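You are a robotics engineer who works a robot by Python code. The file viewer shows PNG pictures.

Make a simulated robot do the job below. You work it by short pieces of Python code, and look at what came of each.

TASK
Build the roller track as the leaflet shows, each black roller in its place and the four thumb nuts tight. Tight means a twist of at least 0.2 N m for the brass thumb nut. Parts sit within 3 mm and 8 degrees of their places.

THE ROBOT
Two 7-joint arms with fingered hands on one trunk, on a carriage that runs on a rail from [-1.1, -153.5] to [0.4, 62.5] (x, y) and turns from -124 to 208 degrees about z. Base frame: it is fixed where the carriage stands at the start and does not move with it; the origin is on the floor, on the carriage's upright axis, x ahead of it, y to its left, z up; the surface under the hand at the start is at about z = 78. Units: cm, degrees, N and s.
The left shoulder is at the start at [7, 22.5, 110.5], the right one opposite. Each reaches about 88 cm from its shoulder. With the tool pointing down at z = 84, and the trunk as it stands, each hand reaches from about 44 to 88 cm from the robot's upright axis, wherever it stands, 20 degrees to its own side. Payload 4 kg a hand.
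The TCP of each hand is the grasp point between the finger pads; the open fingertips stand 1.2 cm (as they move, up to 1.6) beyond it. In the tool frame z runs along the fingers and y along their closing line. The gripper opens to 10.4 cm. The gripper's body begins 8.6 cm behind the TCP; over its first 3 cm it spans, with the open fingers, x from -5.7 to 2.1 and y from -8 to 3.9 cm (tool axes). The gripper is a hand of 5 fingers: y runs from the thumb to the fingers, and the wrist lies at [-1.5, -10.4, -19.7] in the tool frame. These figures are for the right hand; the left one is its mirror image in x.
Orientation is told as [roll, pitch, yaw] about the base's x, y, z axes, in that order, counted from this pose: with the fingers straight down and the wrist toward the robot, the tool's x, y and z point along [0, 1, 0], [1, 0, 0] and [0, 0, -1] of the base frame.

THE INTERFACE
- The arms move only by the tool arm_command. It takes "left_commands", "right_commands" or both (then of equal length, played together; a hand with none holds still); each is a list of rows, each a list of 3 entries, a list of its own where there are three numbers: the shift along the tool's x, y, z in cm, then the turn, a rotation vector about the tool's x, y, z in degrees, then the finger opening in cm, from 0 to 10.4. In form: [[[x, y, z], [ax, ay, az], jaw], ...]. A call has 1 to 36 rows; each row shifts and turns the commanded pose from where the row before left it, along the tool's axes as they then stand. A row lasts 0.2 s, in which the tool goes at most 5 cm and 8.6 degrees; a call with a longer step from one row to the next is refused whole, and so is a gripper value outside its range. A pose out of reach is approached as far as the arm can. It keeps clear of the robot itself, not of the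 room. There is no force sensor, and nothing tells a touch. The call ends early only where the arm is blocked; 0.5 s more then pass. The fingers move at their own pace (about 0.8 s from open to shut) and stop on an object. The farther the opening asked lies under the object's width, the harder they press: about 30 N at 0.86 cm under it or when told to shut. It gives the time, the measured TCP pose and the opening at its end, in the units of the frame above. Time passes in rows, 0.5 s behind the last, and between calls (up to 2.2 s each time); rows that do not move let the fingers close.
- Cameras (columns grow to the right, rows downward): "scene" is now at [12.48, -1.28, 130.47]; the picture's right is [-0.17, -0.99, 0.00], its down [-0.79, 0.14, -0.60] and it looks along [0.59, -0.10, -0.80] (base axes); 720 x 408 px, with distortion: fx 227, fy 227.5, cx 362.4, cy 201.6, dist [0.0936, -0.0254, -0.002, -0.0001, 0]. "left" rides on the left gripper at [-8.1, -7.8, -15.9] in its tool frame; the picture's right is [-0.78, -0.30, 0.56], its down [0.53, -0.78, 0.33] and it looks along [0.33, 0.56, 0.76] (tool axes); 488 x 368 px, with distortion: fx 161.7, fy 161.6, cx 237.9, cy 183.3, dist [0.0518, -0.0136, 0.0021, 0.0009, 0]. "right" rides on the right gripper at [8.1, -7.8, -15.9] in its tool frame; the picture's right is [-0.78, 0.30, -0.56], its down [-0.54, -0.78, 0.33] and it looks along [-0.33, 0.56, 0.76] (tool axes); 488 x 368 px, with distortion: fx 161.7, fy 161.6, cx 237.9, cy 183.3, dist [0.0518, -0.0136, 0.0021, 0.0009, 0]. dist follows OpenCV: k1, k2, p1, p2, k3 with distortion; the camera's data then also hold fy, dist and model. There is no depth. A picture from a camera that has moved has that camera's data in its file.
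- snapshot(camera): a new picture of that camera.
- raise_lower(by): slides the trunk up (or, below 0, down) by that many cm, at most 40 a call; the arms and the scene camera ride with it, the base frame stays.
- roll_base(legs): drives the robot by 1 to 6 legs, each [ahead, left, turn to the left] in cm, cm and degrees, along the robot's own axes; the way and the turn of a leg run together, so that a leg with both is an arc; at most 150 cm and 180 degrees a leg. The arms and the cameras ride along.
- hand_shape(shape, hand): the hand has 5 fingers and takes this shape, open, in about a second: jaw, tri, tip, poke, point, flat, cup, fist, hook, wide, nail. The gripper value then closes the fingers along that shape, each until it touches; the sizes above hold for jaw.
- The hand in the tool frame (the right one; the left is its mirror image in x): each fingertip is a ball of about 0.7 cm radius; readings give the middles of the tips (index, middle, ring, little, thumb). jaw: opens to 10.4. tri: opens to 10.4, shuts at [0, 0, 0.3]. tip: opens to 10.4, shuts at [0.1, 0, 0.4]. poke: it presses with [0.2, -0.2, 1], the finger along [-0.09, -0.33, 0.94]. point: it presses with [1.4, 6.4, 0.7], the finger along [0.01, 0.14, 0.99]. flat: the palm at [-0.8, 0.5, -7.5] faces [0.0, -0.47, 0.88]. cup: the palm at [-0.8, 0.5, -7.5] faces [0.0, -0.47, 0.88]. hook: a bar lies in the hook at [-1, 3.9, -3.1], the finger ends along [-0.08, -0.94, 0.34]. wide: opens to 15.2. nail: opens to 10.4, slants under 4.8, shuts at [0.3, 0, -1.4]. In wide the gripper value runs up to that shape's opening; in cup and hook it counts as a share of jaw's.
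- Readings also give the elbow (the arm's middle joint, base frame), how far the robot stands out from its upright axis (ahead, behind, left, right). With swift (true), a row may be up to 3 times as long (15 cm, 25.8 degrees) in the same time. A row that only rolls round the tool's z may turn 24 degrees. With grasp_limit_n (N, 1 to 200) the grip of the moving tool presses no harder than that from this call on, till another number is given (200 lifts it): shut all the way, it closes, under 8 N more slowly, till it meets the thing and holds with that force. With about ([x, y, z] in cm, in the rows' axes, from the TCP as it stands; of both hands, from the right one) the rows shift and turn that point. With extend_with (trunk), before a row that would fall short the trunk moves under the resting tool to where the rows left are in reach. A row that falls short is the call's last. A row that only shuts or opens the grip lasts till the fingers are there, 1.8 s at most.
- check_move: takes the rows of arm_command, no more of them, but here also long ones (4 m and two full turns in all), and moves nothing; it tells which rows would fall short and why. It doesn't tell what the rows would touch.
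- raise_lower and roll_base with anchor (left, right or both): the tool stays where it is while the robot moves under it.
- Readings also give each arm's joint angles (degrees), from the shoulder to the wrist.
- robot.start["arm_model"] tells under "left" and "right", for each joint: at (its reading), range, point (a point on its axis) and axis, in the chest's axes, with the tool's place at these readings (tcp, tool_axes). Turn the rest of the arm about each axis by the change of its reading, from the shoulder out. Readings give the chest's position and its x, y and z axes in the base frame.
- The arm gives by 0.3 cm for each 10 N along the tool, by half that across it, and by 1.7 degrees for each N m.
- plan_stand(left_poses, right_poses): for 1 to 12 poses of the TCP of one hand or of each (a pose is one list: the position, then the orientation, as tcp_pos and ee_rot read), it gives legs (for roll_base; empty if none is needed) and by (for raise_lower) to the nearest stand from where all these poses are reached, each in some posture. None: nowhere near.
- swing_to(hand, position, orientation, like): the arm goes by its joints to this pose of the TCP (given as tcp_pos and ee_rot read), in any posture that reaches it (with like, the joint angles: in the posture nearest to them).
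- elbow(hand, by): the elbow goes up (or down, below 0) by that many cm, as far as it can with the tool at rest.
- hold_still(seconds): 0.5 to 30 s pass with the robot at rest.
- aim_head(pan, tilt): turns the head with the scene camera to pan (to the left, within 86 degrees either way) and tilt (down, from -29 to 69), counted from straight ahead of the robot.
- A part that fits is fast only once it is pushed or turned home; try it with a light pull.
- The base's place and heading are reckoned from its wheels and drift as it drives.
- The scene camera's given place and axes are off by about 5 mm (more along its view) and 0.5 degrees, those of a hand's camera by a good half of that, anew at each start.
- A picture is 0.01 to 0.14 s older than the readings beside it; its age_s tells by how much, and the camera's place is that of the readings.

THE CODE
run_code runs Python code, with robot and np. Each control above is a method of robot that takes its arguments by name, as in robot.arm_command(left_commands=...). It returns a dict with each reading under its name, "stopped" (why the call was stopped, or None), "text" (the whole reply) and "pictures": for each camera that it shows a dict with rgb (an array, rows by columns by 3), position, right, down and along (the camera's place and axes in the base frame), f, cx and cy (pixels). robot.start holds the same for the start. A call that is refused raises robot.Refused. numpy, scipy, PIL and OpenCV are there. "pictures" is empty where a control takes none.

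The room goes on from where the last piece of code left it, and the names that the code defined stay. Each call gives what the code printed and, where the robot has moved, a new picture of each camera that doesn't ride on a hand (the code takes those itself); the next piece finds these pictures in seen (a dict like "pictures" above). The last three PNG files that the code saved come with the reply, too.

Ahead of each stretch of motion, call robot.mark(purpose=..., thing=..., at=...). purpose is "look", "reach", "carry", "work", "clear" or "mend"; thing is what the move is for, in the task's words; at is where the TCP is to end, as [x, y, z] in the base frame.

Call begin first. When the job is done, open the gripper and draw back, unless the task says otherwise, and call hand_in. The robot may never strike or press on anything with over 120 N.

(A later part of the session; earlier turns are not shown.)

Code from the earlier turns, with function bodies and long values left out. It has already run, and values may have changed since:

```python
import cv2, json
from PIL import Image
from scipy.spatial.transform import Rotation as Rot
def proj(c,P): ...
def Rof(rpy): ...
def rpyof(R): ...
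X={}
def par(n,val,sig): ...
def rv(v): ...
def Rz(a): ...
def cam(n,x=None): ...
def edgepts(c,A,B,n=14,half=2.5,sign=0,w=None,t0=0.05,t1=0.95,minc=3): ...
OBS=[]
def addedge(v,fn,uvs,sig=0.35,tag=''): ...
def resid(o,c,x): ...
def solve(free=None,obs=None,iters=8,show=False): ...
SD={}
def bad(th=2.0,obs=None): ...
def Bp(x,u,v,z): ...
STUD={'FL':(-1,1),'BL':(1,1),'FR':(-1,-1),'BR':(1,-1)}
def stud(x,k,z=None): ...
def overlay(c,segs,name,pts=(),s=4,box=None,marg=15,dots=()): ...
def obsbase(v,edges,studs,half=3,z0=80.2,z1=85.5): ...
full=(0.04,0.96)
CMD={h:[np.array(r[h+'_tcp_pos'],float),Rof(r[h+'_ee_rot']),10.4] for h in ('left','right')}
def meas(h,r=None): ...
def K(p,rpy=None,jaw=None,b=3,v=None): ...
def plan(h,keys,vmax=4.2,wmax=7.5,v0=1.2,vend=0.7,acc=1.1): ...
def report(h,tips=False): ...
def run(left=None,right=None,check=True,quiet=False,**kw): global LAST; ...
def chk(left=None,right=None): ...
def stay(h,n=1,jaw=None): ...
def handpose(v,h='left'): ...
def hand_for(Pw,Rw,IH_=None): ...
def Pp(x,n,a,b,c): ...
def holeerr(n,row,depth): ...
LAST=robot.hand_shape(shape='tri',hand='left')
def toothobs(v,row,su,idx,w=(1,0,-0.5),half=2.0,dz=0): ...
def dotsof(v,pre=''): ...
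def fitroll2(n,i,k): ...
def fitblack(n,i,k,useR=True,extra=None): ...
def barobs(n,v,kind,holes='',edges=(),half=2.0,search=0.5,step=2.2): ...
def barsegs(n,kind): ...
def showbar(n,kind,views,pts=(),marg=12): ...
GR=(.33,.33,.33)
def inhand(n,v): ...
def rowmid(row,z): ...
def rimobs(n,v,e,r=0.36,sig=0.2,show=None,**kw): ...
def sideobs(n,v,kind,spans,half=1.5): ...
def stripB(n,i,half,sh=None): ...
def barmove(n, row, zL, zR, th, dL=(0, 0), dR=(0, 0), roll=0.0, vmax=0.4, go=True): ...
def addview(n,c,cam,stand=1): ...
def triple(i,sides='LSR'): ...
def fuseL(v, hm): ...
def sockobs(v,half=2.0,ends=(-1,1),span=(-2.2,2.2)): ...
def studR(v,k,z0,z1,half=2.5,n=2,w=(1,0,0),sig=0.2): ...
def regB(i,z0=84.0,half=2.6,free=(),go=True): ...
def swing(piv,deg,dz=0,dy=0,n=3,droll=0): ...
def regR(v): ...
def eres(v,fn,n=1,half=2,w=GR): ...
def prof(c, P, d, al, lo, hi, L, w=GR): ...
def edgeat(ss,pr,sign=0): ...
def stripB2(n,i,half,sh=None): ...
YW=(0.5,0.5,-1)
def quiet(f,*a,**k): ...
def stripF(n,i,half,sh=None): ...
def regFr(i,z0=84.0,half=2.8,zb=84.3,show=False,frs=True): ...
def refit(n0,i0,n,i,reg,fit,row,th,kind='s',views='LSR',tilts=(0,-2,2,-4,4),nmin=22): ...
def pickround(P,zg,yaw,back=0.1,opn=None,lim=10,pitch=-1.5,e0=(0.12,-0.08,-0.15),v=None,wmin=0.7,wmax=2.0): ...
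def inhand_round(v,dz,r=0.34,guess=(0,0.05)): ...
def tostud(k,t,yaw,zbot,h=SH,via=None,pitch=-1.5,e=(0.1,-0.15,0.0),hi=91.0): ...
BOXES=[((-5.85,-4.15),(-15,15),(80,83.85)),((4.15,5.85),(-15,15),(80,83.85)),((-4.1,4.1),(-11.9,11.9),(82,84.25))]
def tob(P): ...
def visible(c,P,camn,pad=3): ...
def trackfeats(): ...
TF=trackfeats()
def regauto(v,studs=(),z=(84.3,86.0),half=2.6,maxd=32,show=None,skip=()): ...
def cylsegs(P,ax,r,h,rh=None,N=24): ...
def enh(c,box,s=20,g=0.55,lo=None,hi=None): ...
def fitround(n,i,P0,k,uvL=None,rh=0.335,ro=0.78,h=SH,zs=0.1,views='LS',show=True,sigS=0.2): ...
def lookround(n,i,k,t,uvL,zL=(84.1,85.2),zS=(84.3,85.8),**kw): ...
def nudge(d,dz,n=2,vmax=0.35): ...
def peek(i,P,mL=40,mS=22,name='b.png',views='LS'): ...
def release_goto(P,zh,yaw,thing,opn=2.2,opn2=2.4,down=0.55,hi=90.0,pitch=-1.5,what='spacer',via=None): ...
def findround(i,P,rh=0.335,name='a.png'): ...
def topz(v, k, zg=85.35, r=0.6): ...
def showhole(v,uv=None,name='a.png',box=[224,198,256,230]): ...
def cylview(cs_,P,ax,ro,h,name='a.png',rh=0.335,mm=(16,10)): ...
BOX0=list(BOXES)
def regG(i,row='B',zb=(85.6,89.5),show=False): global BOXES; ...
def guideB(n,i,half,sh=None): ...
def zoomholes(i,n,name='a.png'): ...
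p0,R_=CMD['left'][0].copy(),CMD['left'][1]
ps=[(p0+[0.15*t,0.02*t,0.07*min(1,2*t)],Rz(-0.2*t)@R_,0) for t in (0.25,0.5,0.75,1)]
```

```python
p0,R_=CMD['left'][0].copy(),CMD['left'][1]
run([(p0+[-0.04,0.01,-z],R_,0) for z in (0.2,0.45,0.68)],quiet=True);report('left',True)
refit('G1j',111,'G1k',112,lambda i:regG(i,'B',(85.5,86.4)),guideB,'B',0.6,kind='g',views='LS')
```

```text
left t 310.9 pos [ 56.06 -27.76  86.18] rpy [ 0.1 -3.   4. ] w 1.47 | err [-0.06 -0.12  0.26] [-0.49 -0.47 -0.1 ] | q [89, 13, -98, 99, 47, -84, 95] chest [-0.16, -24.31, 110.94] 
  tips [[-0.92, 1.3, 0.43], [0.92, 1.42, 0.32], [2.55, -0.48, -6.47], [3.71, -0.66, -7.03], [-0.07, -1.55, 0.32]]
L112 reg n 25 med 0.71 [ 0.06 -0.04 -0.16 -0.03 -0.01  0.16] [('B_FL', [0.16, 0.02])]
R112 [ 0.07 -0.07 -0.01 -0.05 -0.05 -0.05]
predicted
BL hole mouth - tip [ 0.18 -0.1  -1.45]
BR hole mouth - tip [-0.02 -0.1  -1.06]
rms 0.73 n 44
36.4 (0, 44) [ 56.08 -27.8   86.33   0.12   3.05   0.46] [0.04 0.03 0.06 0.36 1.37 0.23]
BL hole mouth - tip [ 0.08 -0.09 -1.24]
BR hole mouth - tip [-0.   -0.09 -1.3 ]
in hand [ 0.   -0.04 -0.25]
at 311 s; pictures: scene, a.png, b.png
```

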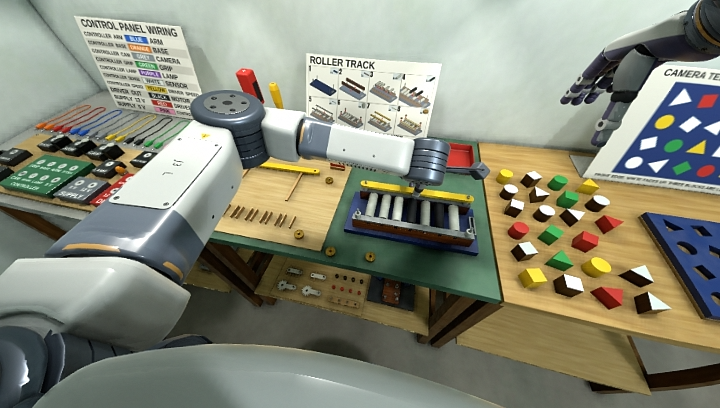

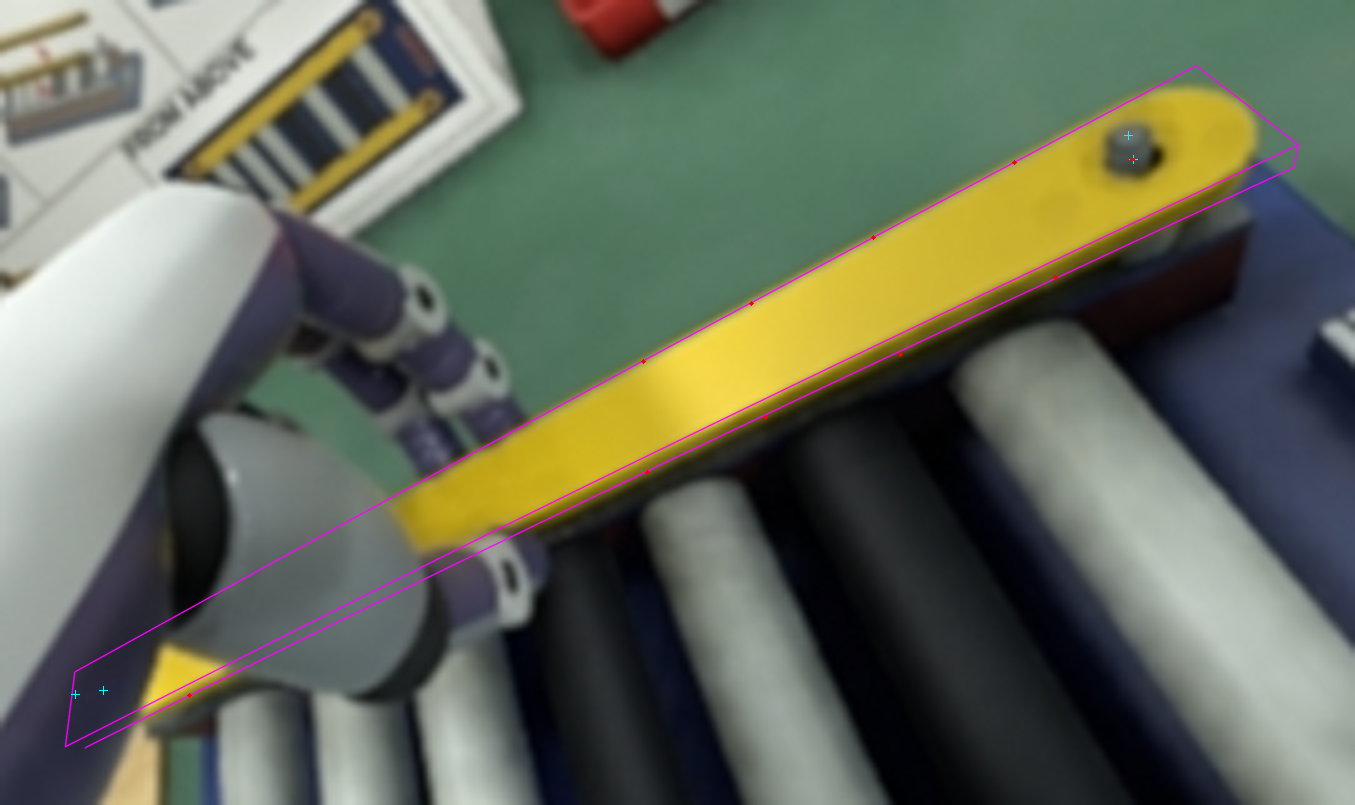

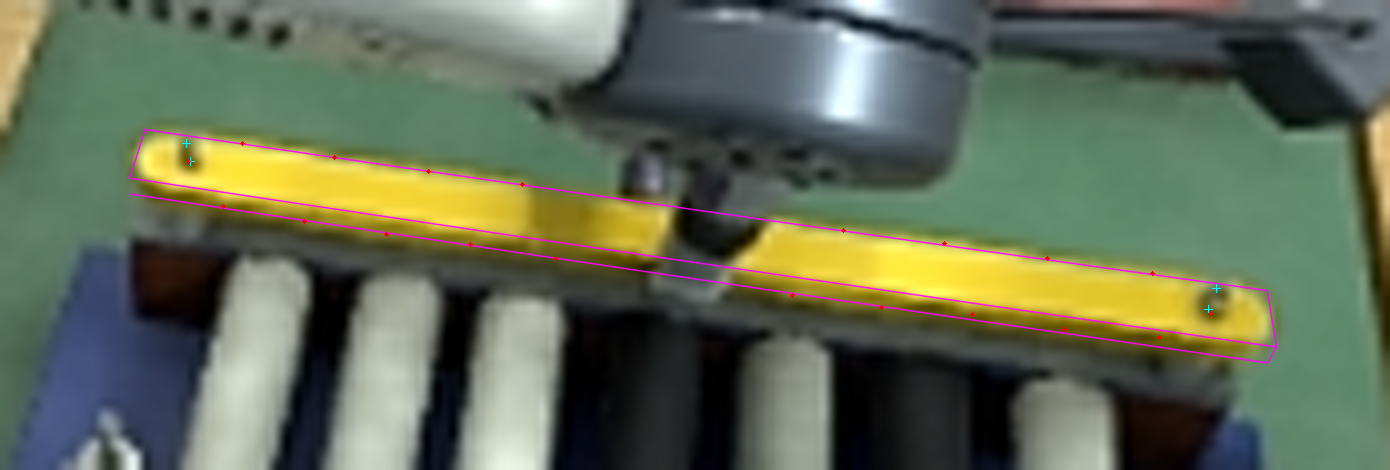

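```python
p0,R_=CMD['left'][0].copy(),CMD['left'][1]
robot.mark(purpose='clear',thing='yellow guide',at=[56.1,-27.7,89.5])
run([(p0+[0,0,0.25],R_,0),(p0+[0,0,0.25],R_,2.9)],quiet=True)
p0=CMD['left'][0].copy()
T=np.array([63.24-0.1,18.06+0.08,82.3])
ks=[K(p0+[0,0,1.8],b=0.5,v=2.0),K([56.4,-25.5,90.2],b=2.0),K([63.0,16.0,88.0],[0.1,-1.5,2.6],2.8,b=3),K(T)]
ps=plan('left',ks,v0=0.7,vend=0.5)
assert 'every row is in reach' in chk(ps)
robot.mark(purpose='reach',thing='second yellow guide',at=[63.2,18.1,80.1])
run(ps);triple(113,'LS')
n='G2';showbar(n,'g',['L113','S113'])
```

```text
16 rows: every row is in reach
left fingertips at the last pose, as now bent (base frame): [[65.4, 17.2, 81.8], [65.3, 19.0, 81.8], [62.3, 20.5, 87.7], [62.2, 21.7, 88.4], [61.0, 17.9, 81.8]]
left t 316.0 pos [63.19 18.14 81.78] rpy [ 0.2 -1.5  2.3] w 2.62 | err [ 0.05  0.   -0.52] [ 0.1  0.  -0.3] | q [85, 66, -99, 86, 67, -42, 35] chest [-0.13, -24.31, 110.95]
at 316 s; pictures: scene, a.png, b.png
```

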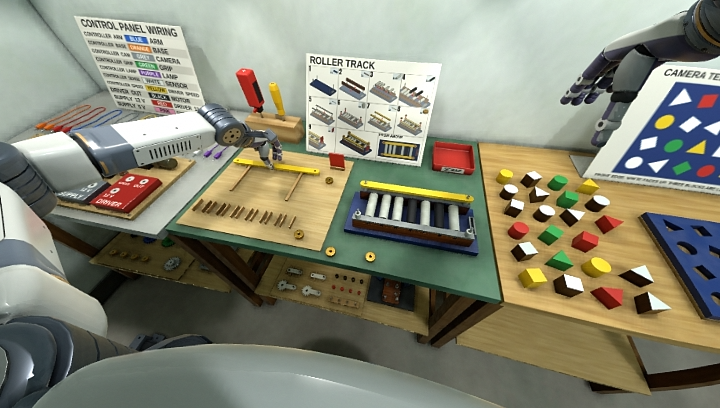

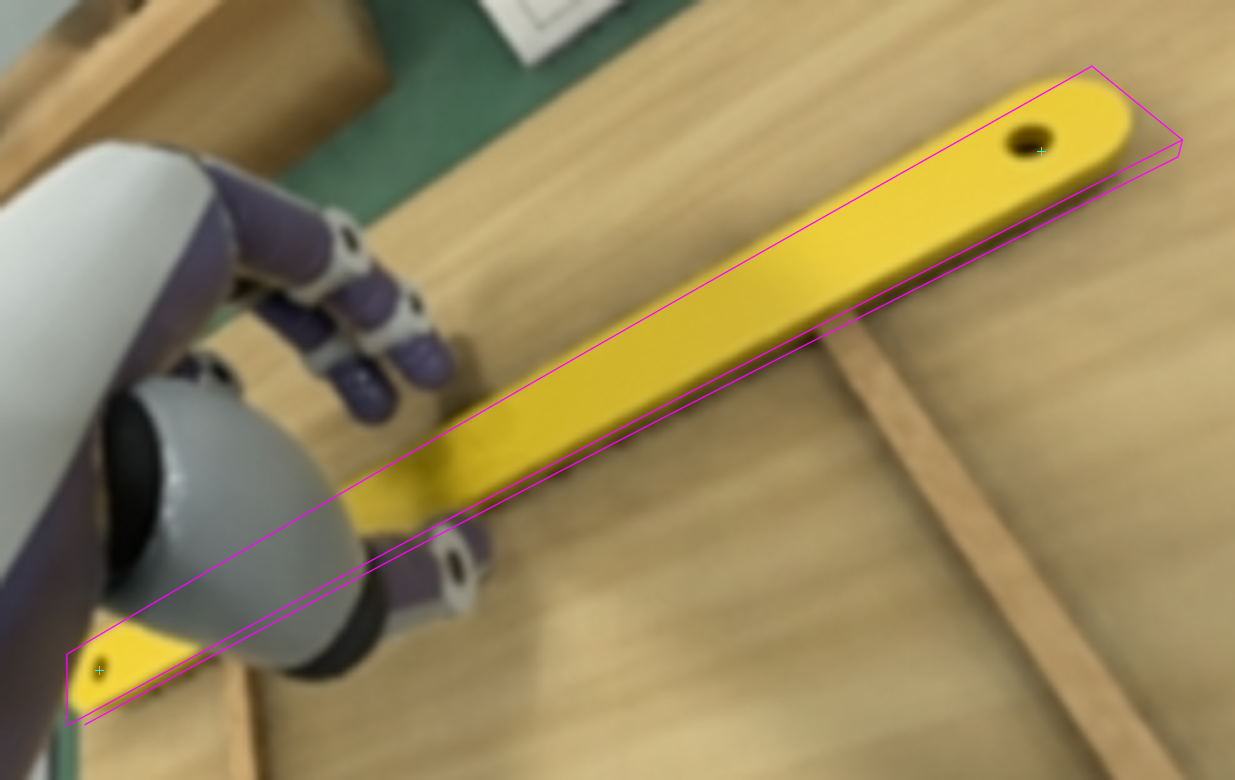

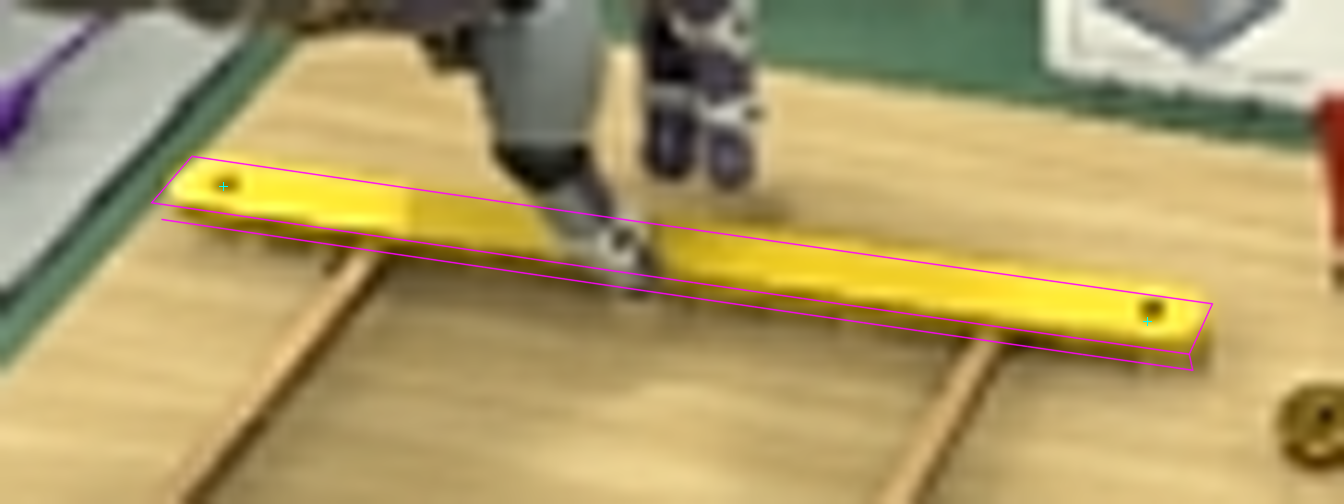

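```python
n='G2b';par(n,[63.45,18.1,80.12,0,0,2.0],[.4,.4,.05,0.2,0.5,2])
for half in (2.6,1.6):
    barobs(n,'L113','g','L',[(1,0,-13.5,-1.5,YW),(-1,1,-13,-2.5,(0.5,0.5,0))][:1],half);rimobs(n,'L113','R',r=0.34)
    barobs(n,'S113','g','LR',[],1.5)
    solve(free=[n,'v_L113'],obs=[o for o in OBS if o[5].startswith(n+'_')])
print(X[n],SD[n],X['v_L113'],handpose('L113')[0]);bad(1.0,obs=[o for o in OBS if o[5].startswith(n+'_')])
showbar(n,'g',['L113'])
```

```text
rms 0.41 n 13
rms 0.43 n 13
[63.47 18.04 80.12 -0.01  0.1   1.68] [0.06 0.06 0.04 0.18 0.49 0.16] [ 0.08  0.03 -0.03 -0.01 -0.04 -0.01] [63.22 18.07 81.88]
at 316 s; pictures: a.png
```

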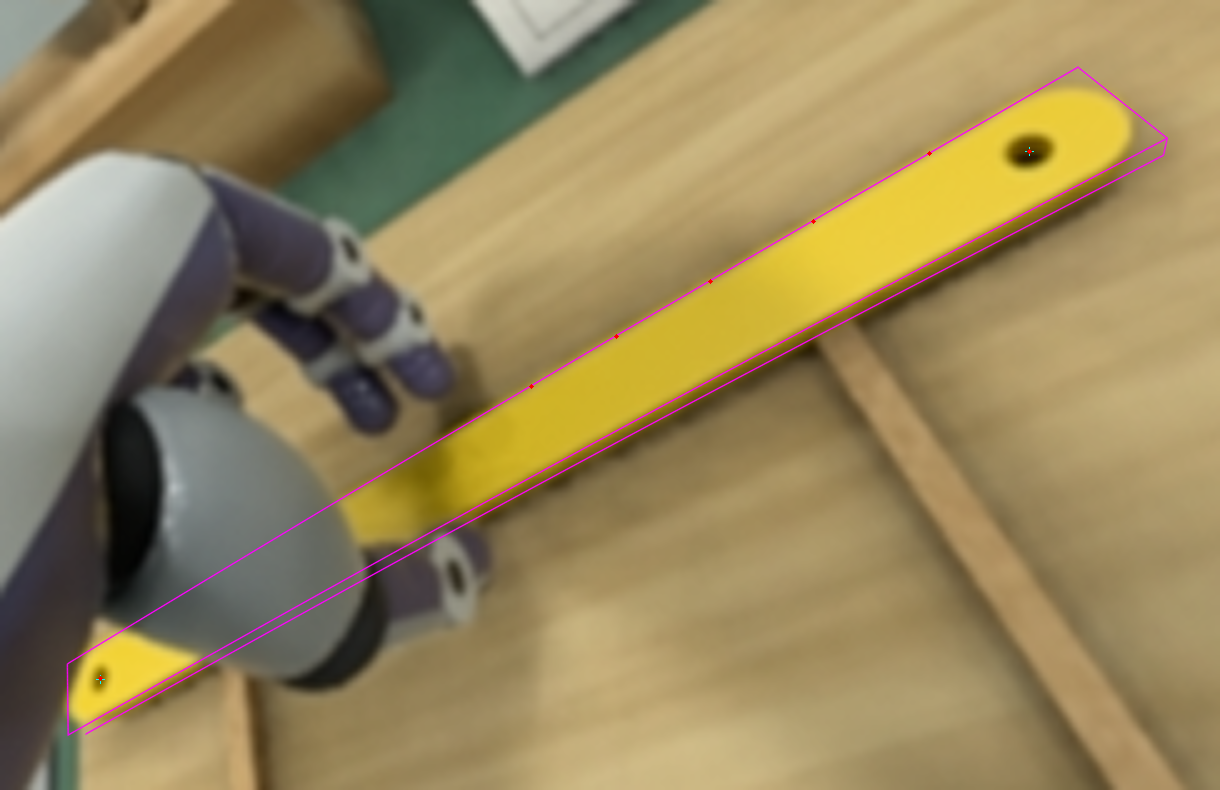

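```python
G=np.array([63.47-0.08,18.04+0.05,80.38]);Rg=Rof([0.1,-1.5,4.0])
run(plan('left',[K(G+[0,0,1.3],Rg,2.8,b=0.5),K(G)],vmax=1.0,vend=0.4),quiet=True);report('left')
assert abs(meas('left')[0][2]-80.05)<0.25
run(stay('left',1,0.0),grasp_limit_n=18,quiet=True);report('left',True)
assert 1.2<LAST['left_grip_width']<2.2
robot.mark(purpose='carry',thing='second yellow guide',at=[46.0,-27.8,86.2])
run(plan('left',[K(G+[0,0,3.0])],vmax=1.2,v0=0.5,vend=0.8),quiet=True);report('left',True)
triple(114,'LS')
n='G2c';p,R=handpose('L114');par(n,np.r_[p+[0,0,0.15],0,0,1.0],[.4,.4,.2,3,2,2]);showbar(n,'g',['L114','S114'])
```

```text
left t 317.1 pos [63.52 18.08 80.22] rpy [ 0.  -1.6  3.5] w 2.62 | err [ 0.13 -0.01 -0.16] [-0.09 -0.11 -0.5 ] | q [83, 64, -99, 85, 64, -41, 38] chest [-0.13, -24.31, 110.95] 
left t 318.5 pos [63.51 18.09 80.19] rpy [ 0.1 -1.6  3.5] w 1.28 | err [ 0.12  0.   -0.19] [ 0.01 -0.1  -0.5 ] | q [83, 64, -99, 85, 64, -41, 38] chest [-0.13, -24.31, 110.94] 
  tips [[-0.93, 1.46, 0.46], [0.85, 1.55, 0.45], [2.53, -0.63, -5.98], [3.66, -0.83, -6.59], [0.0, -1.55, 0.27]]
left t 319.6 pos [63.53 17.91 83.35] rpy [ 0.  -1.6  3.5] w 1.17 | err [ 0.14 -0.18 -0.03] [-0.09 -0.11 -0.5 ] | q [89, 65, -102, 87, 68, -44, 37] chest [-0.11, -24.25, 110.21] 
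  tips [[-0.93, 1.46, 0.46], [0.85, 1.55, 0.45], [2.52, -0.49, -6.59], [3.66, -0.52, -7.07], [0.0, -1.55, 0.27]]
at 320 s; pictures: scene, a.png, b.png
```

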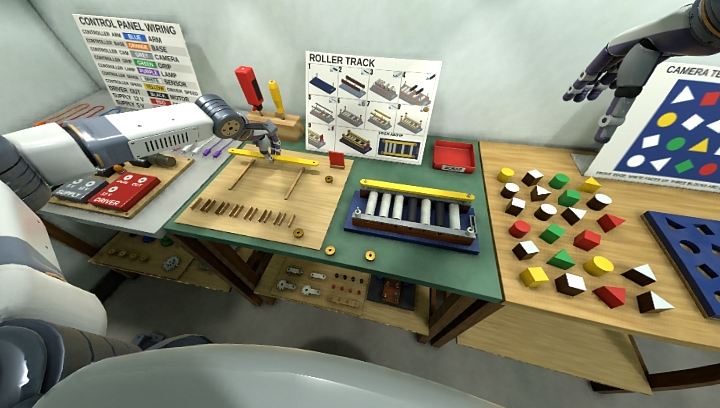

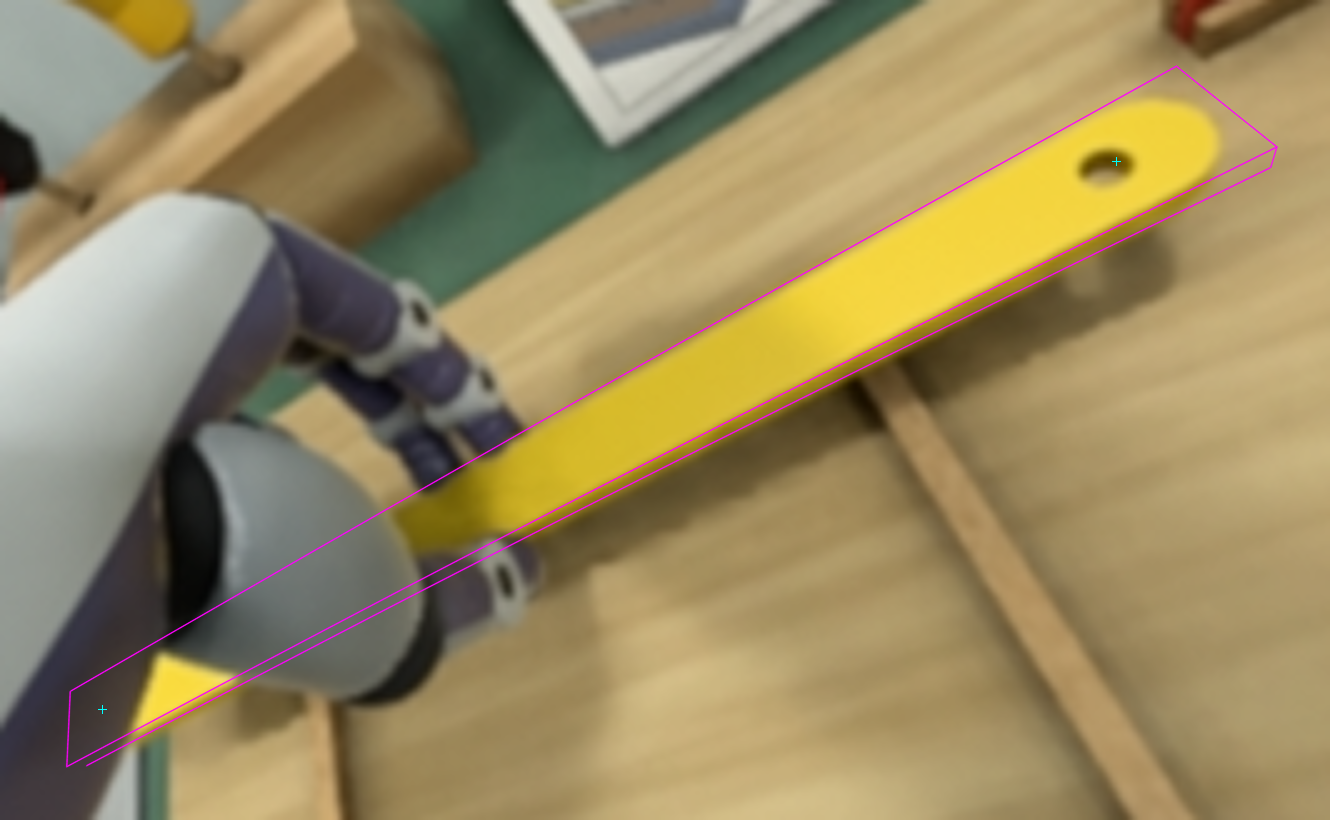

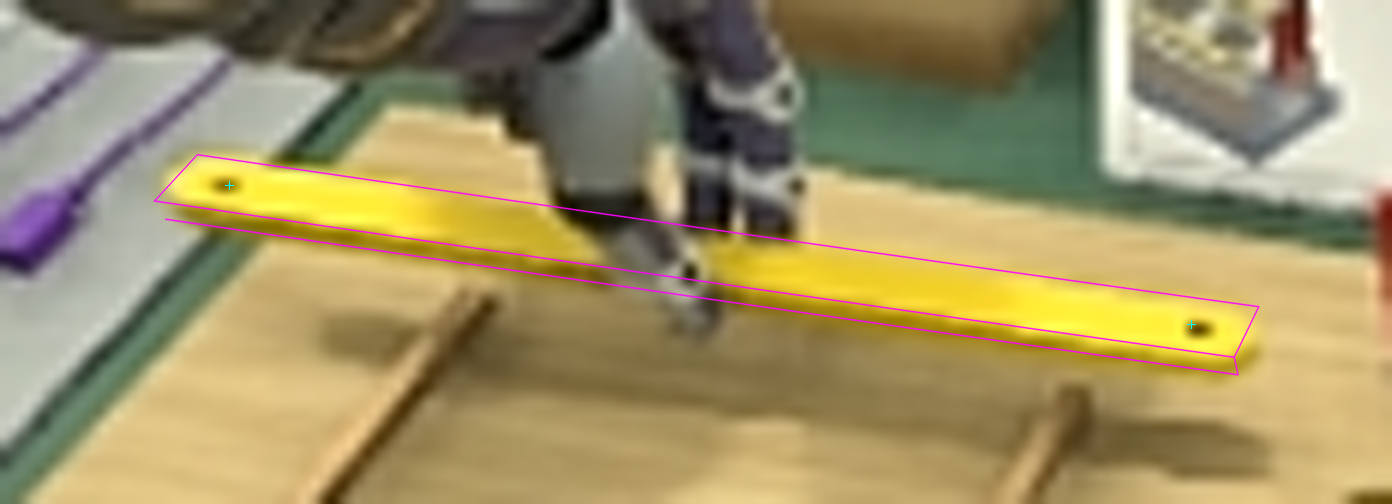

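```python
n='G2c'
for half in (2.6,1.6):
    barobs(n,'L114','g','',[(1,0,-13.5,-2.5,YW),(-1,1,-13,-2.5,YW)],half);rimobs(n,'L114','R',r=0.34)
    barobs(n,'S114','g','LR',[],1.5)
    solve(free=[n,'v_L114'],obs=[o for o in OBS if o[5].startswith(n+'_')])
print(X[n],SD[n],X['v_L114']);bad(1.2,obs=[o for o in OBS if o[5].startswith(n+'_')])
ih=inhand(n,'L114');print(ih[0],Rot.from_matrix(rv(X[n][3:])@handpose('L114')[1].T@Rof([0,0,0])).as_rotvec(degrees=True))
# wanted: same roll about the long axis as now, level, along the front studs
Pw=(stud(X,'FL',88.9)+stud(X,'FR',88.9))/2
Rw=Rz(X['base'][2])@rv([0,X[n][4]*0.5,0])
ph,Rh=hand_for(Pw,Rw,ih);print(ph,rpyof(Rh))
ph=ph-np.array([0.1,-0.12,-0.05]);Rh=rv([0.1,0.1,0.35])@Rh
p0=CMD['left'][0].copy()
ks=[K([62.0,14.0,91.3],b=3),K([ph[0]+0.3,ph[1]+3,91.5],Rh,b=2.0),K(ph)]
ps=plan('left',ks,vmax=3.8,v0=0.8,acc=0.8,vend=0.4);assert 'every row is in reach' in chk(ps);run(ps);report('left',True)
triple(115);p,R=handpose('L115');n='G2d';par(n,np.r_[p+R@ih[0],Rot.from_matrix(R@ih[1]).as_rotvec(degrees=True)],[.3,.3,.2,3,2,2]);holeerr(n,'F',0.6)
showbar(n,'g',['L115','S115','R115'],[stud(X,'F'+k,87.15) for k in 'LR'],marg=40)
```

```text
rms 0.25 n 15
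rms 0.29 n 15
[63.57 17.87 83.31  1.14  0.79  1.85] [0.08 0.06 0.08 0.4  1.71 0.28] [ 0.04 -0.    0.06 -0.02 -0.02 -0.01]
[0.03 0.01 0.04] [2.79 0.75 5.33]
[ 46.03 -27.85  88.94] [-1.19 -1.96  2.32]
18 rows: every row is in reach
left fingertips at the last pose, as now bent (base frame): [[47.3, -28.6, 88.5], [47.3, -26.8, 88.6], [45.0, -25.2, 95.5], [44.9, -24.0, 95.9], [44.3, -27.9, 88.6]]
left t 323.6 pos [ 45.84 -27.81  89.13] rpy [-1.3 -1.9  2.3] w 1.19 | err [-0.09 -0.08  0.14] [-0.22 -0.04 -0.37] | q [93, 15, -97, 118, 52, -94, 107] chest [-0.19, -24.15, 110.66] 
left t 323.6 pos [ 45.84 -27.81  89.13] rpy [-1.3 -1.9  2.3] w 1.19 | err [-0.09 -0.08  0.14] [-0.22 -0.04 -0.37] | q [93, 15, -97, 118, 52, -94, 107] chest [-0.19, -24.15, 110.66] 
  tips [[-0.93, 1.46, 0.46], [0.84, 1.53, 0.4], [2.48, -0.41, -6.49], [3.66, -0.52, -7.07], [0.0, -1.55, 0.27]]
FL hole mouth - tip [-0.14  0.04  1.51]
FR hole mouth - tip [-0.15  0.04  1.56]
at 324 s; pictures: scene, a.png, b.png, c.png
```

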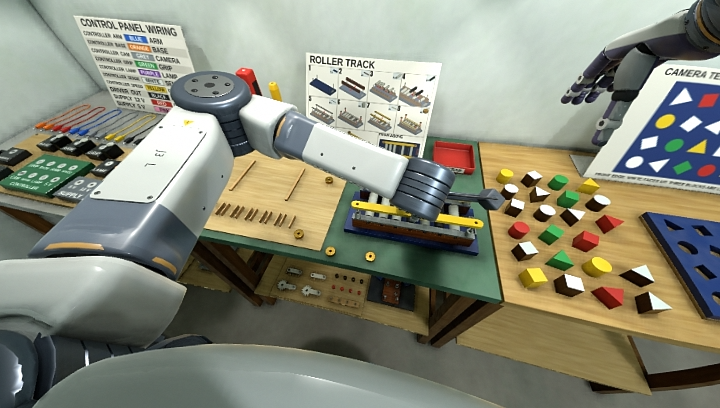

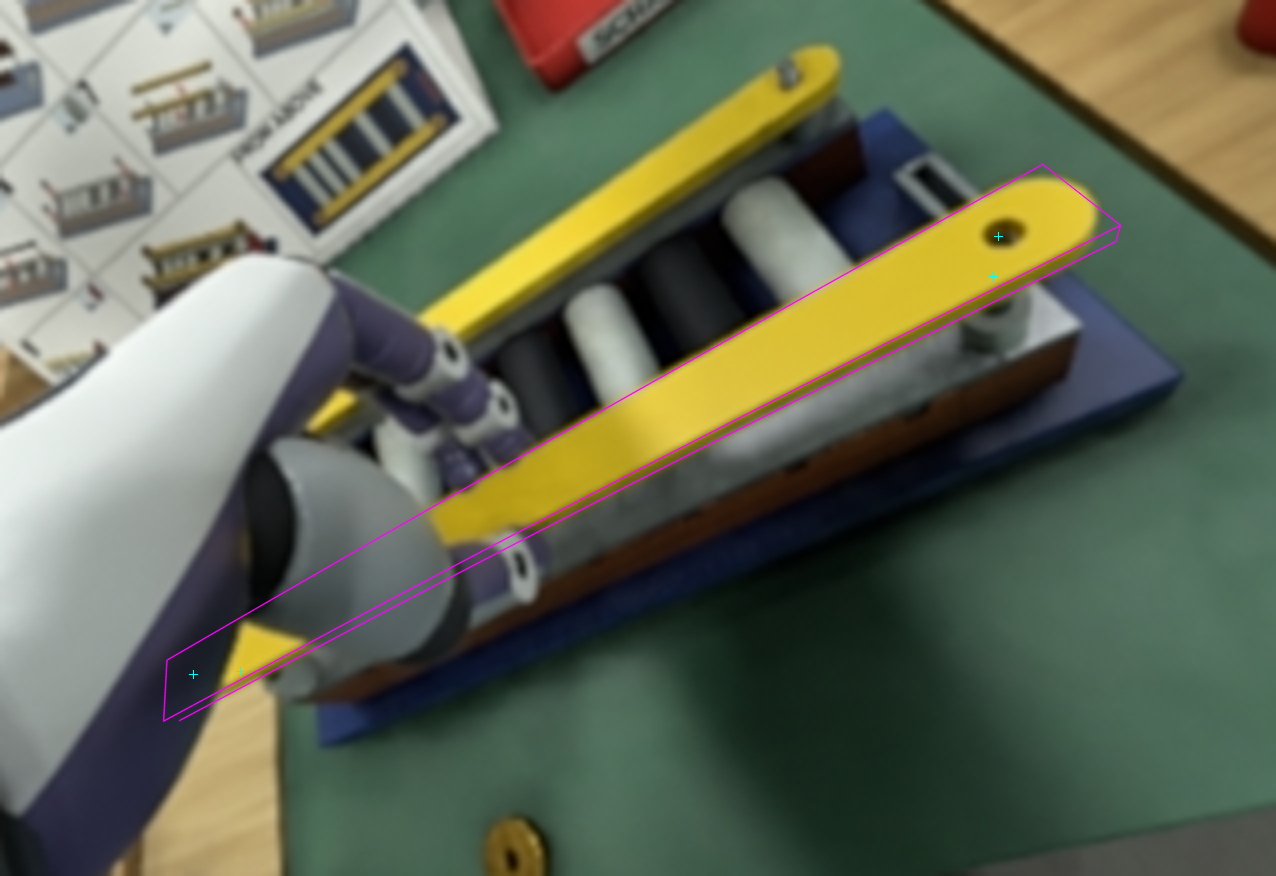

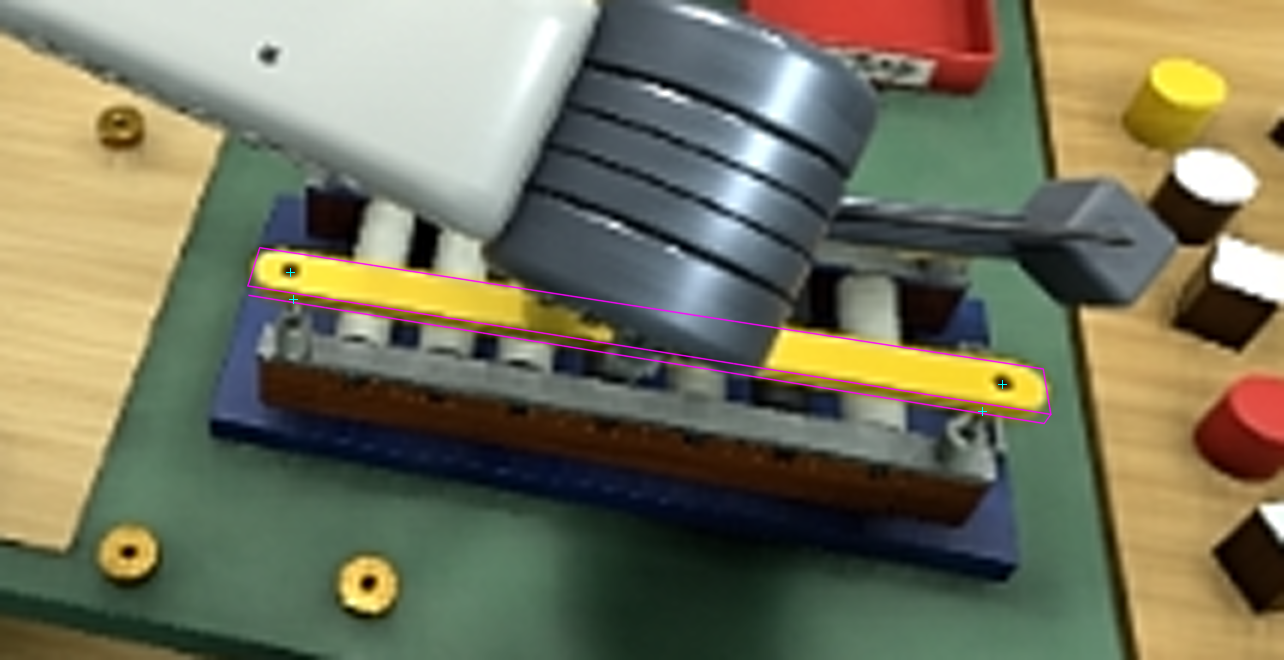

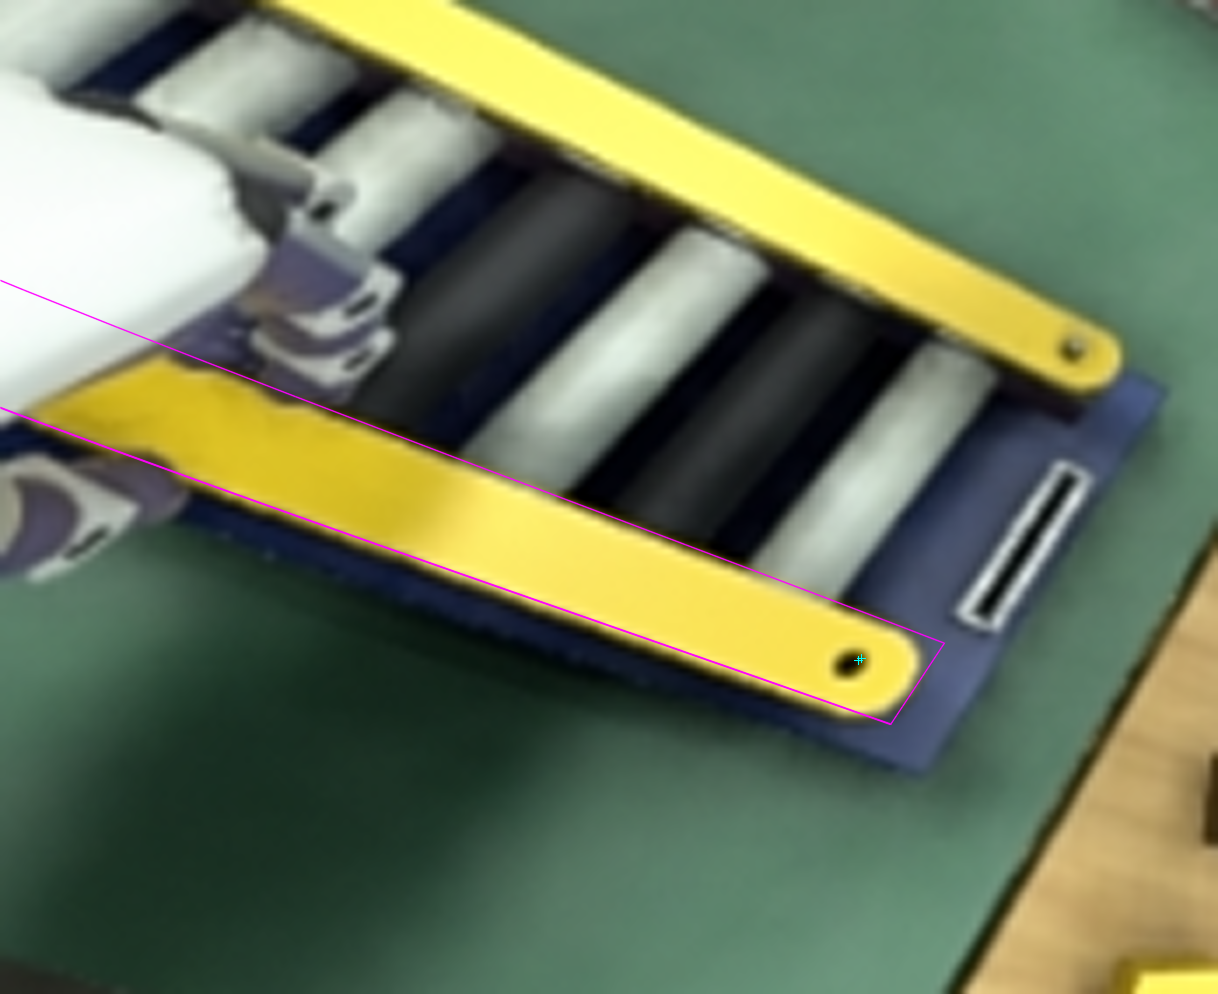

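```python
par('GB',[56.07,-27.77,86.3,0,0,0.45],[.04,.05,.05,.1,.3,.1])
def gedge(v,n,su,sz,y0,y1,hf,w=YW,sig=0.4,tag='B_g'):
    fn=lambda x:(Pp(x,n,su*1.03,y0,-sz*0.6),Pp(x,n,su*1.03,y1,-sz*0.6))
    addedge(v,fn,edgepts(cam(v),*fn(X),n=max(1,int(abs(y1-y0)/2.2)),half=hf,w=w,t0=0,t1=1),sig,tag)
def regGF(i,zb=(85.6,89.5),show=False,free=()):
    global BOXES
    BOXES=list(BOX0)+[((su*4.985-0.8,su*4.985+0.8),(sv*13.48-.8,sv*13.48+.8),(83.8,85.7)) for su in (1,-1) for sv in (1,-1)]+[((-6.3,-3.7),(-15.3,15.3),zb),((3.9,6.1),(-15.1,15.1),(85.7,86.3))]
    l,s,r_='L%d'%i,'S%d'%i,'R%d'%i
    regauto(l,[])
    for hf in (2.2,1.5):
        OBS[:]=[o for o in OBS if not((o[0] in (r_,s) and o[5][:2]=='B_') or (o[0]==l and o[5] in('B_g','B_BR')))]
        gedge(l,'GB',1,0,-12,3,hf);studR(l,'BR',86.5,87.0,half=hf,n=1,w=YW,sig=0.25)
        obsbase(r_,dict(right=(0.03,0.25)),[],2);obsbase(r_,dict(right=(0.8,0.97)),[],2);sockobs(r_,1.5)
        gedge(r_,'GB',1,0,-12,3,hf);gedge(r_,'GB',-1,0.6,-12,3,hf)
        obsbase(s,dict(front=full,left=full),[],2);toothobs(s,-1,-1,range(1,7),half=2)
        studR(s,'FL',85.9,86.5,half=1.5,n=1,w=GR,sig=0.3)
        quiet(solve,free=['v_'+v for v in (l,r_)]+list(free),obs=[o for o in OBS if o[0] in (l,r_) and o[5][:2]=='B_'])
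    print([X['v_'+v] for v in (l,s,r_)]);bad(1.5,obs=[o for o in OBS if o[0] in (l,s,r_) and o[5][:2]=='B_'])
    if show:
        for v,nm in zip((l,s,r_),'abc'):
            overlay(cam(v),[f[1](X) for f in TF]+barsegs('GB','g')+sum([cylsegs(stud(X,k,85.7),np.array([0,0,1.]),0.78,1.85,0.33) for k in ('FL','FR')],[]),nm+'.png',[stud(X,k,87.15) for k in STUD],None,dots=dotsof(v,'B_'))
regGF(115,(88.4,89.2),show=True)
```

```text
L115 reg n 14 med 0.28 [-0.01  0.06 -0.07  0.05  0.    0.02] []
[array([-0.01,  0.08, -0.07,  0.02,  0.01,  0.06]), array([0., 0., 0., 0., 0., 0.]), array([ 0.04, -0.05, -0.01, -0.05, -0.04,  0.01])]
L115 B_right [1.]
S115 B_front [ 0.   1.5  1.5  1.7 -0. ]
S115 B_left [0.1 0.2 0.1 1.6 0.6]
S115 B_tooth-1_-1_1 [1.2]
S115 B_tooth-1_-1_2 [1.2]
S115 B_tooth-1_-1_3 [1.2]
S115 B_tooth-1_-1_4 [1.2]
S115 B_tooth-1_-1_5 [1.5]
S115 B_tooth-1_-1_6 [1.3]
S115 B_FL [-0.8]
at 324 s; pictures: a.png, b.png, c.png
```

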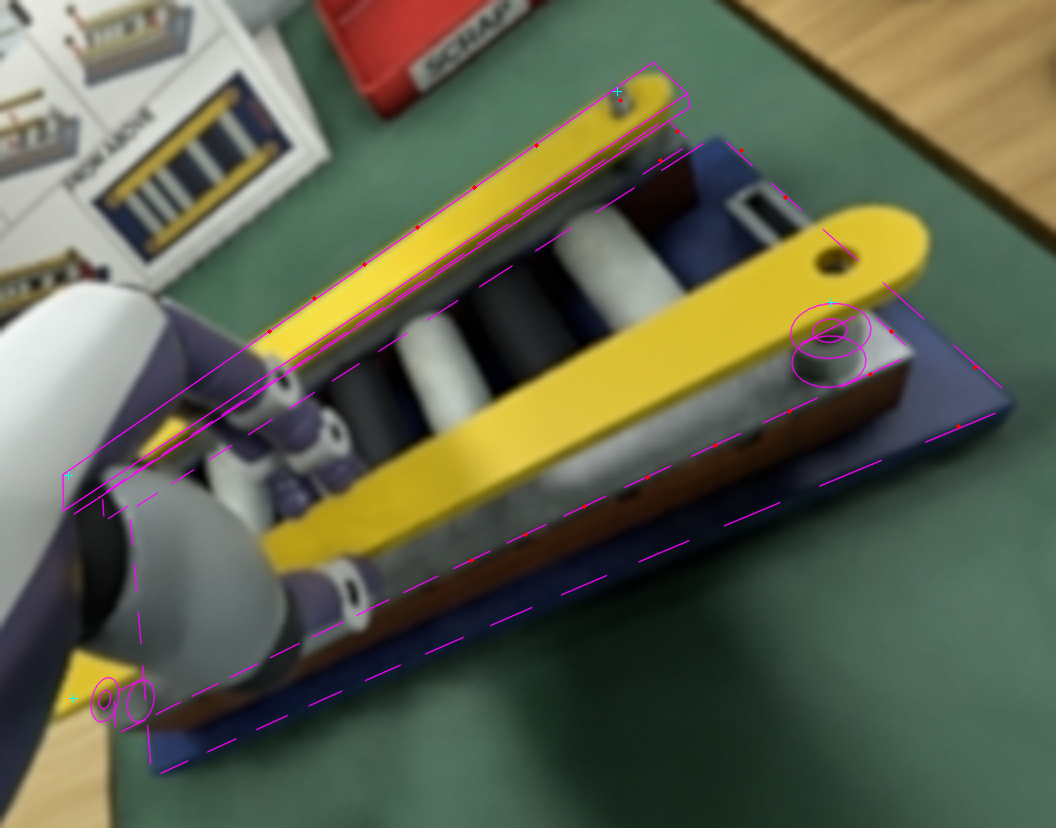

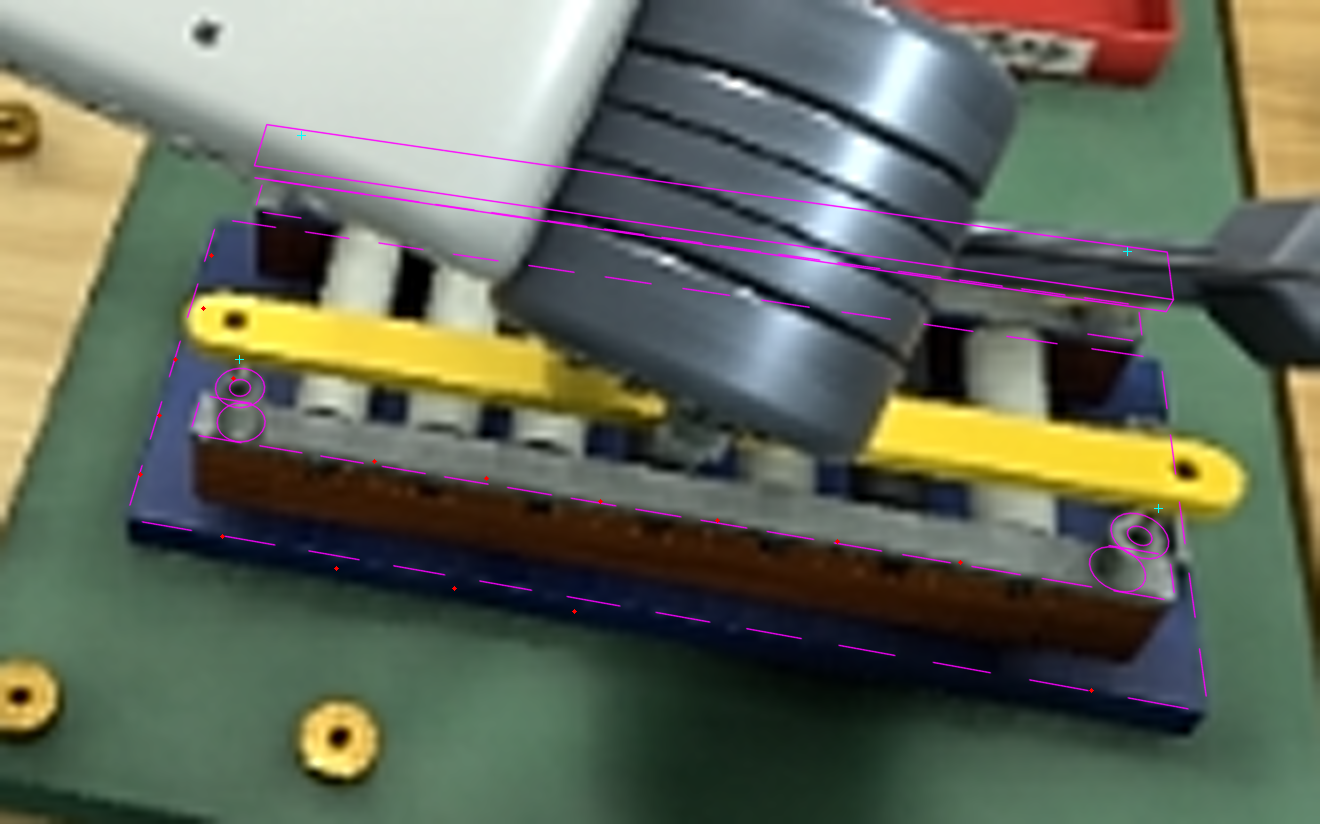

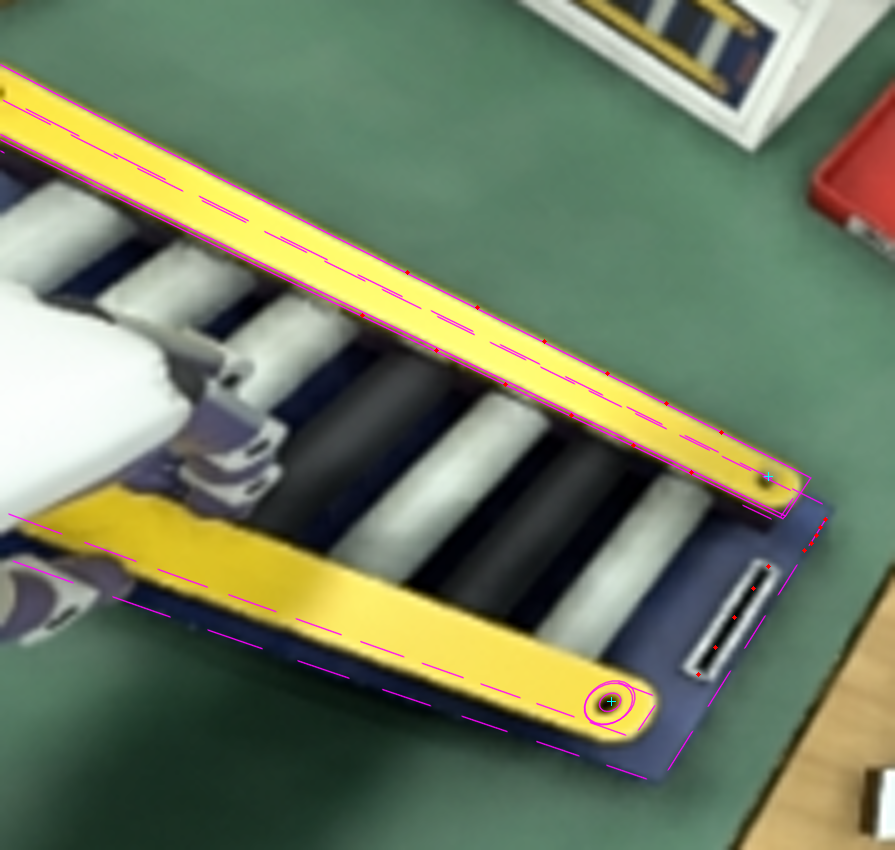

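```python
def regGF(i,zb=(85.6,89.5)):
    global BOXES
    BOXES=list(BOX0)+[((su*4.985-0.8,su*4.985+0.8),(sv*13.48-.8,sv*13.48+.8),(83.8,85.7)) for su in (1,-1) for sv in (1,-1)]+[((-6.3,-3.7),(-15.3,15.3),zb),((3.9,6.1),(-15.1,15.1),(85.7,86.3))]
    l,s,r_='L%d'%i,'S%d'%i,'R%d'%i
    regauto(l,[])
    for hf in (2.2,1.5):
        OBS[:]=[o for o in OBS if not((o[0] in (r_,s) and o[5][:2]=='B_') or (o[0]==l and o[5] in('B_g','B_BR')))]
        gedge(l,'GB',1,0,-12,3,hf);studR(l,'BR',86.5,87.0,half=hf,n=1,w=YW,sig=0.25)
        obsbase(r_,dict(right=(0.03,0.25)),[],2);obsbase(r_,dict(right=(0.8,0.97)),[],2);sockobs(r_,1.5)
        gedge(r_,'GB',1,0,-12,3,hf);gedge(r_,'GB',-1,0.6,-12,3,hf)
        fn=lambda x:(Bp(x,-5.8,-12,83.7),Bp(x,-5.8,12,83.7))
        quiet(solve,free=['v_'+v for v in (l,r_)],obs=[o for o in OBS if o[0] in (l,r_) and o[5][:2]=='B_'])
    print([X['v_'+v] for v in (l,r_)]);bad(1.5,obs=[o for o in OBS if o[0] in (l,s,r_) and o[5][:2]=='B_'])
def guideF(n,i,half,sh=None):
    barobs(n,'L%d'%i,'g','',[(1,0,-13.5,-3.5,YW),(-1,1,-13,-2.5,YW),(-1,1,9,12,YW)],half);rimobs(n,'L%d'%i,'R',r=0.34,show=sh)
    barobs(n,'S%d'%i,'g','LR',[(1,0,-13.5,-7,YW),(1,0,5,13.5,YW),(-1,1,-13.5,-6,YW),(-1,1,3,13.5,YW)],min(half,1.8))
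    barobs(n,'R%d'%i,'g','',[(1,0,-13.5,-3,YW),(-1,0,-13.5,-2,YW)],min(half,1.8));rimobs(n,'R%d'%i,'R',r=0.34,sig=0.25)
regGF(115,(88.4,89.2));n='G2d'
for half in (2.6,1.8,1.5):
    guideF(n,115,half);solve(free=[n],obs=[o for o in OBS if o[5].startswith(n+'_')])
print(X[n],SD[n]);holeerr(n,'F',0.6);print(inhand(n,'L115')[0])
for o in OBS:
    if o[5].startswith(n+'_'): print(o[0],o[5],np.round(resid(o,cam(o[0]),X),2))
# how the front spacers stand against the model in the scene view
for k in ('FL','FR'):
    c=cam('S115');print(k,stud(X,k,85.7))
ims=[]
for v,k,m in (('S115','FL',2.5),('S115','FR',2.5),('L115','FR',2.5),('L115','FL',2.5)):
    c=cam(v);uv=proj(c,stud(X,k,85.9));mm=10 if v[0]=='S' else 16
    ims.append(cv2.resize(overlay(c,cylsegs(stud(X,k,85.7),np.array([0,0,1.]),0.78,1.85,None,N=16)[:0]+[(stud(X,k,85.7),stud(X,k,87.15))],None,[stud(X,k,85.7)+[0,d,0] for d in (-.78,.78)]+[stud(X,k,83.87)+[0,d,0] for d in (-.78,.78)],s=20,box=[int(uv[0])-mm,int(uv[1])-mm,int(uv[0])+mm,int(uv[1])+mm]),(360,360)))
Image.fromarray(np.hstack(ims)).save('a.png')
```

```text
L115 reg n 14 med 0.27 [-0.01  0.06 -0.07  0.05  0.    0.02] []
[array([-0.01,  0.08, -0.07,  0.02,  0.01,  0.06]), array([ 0.04, -0.05, -0.01, -0.05, -0.04,  0.01])]
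L115 B_right [1.]
rms 0.57 n 38
rms 0.61 n 38
rms 0.61 n 38
[ 45.93 -27.73  89.26  -0.54   1.47   0.18] [0.04 0.02 0.06 0.33 1.51 0.21]
FL hole mouth - tip [-0.02  0.09  1.54]
FR hole mouth - tip [-0.23  0.09  1.79]
[-0.01  0.02 -0.11]
L115 G2d_e10 [-0.13 -0.32  0.32 -0.39]
L115 G2d_e-11 [0.21 0.46 0.47 0.04]
L115 G2d_e-11 [0.39]
L115 G2d_rimR [ 0.08 -0.01]
S115 G2d_hL [-0.06 -0.17]
S115 G2d_hR [-0.01 -0.11]
S115 G2d_e10 [-0.04 -0.06]
S115 G2d_e10 [-0.23 -0.17 -0.13]
S115 G2d_e-11 [-0.02  0.14 -0.23]
S115 G2d_e-11 [0.04 0.1  0.2  0.17]
R115 G2d_e10 [-0.05  0.2   0.24 -0.1 ]
R115 G2d_e-10 [-0.26 -0.37 -0.4  -0.32 -0.35]
R115 G2d_rimR [-0.25 -0.08]
FL [ 45.89 -14.35  85.7 ]
FR [ 46.19 -41.3   85.7 ]
at 324 s; pictures: a.png
```

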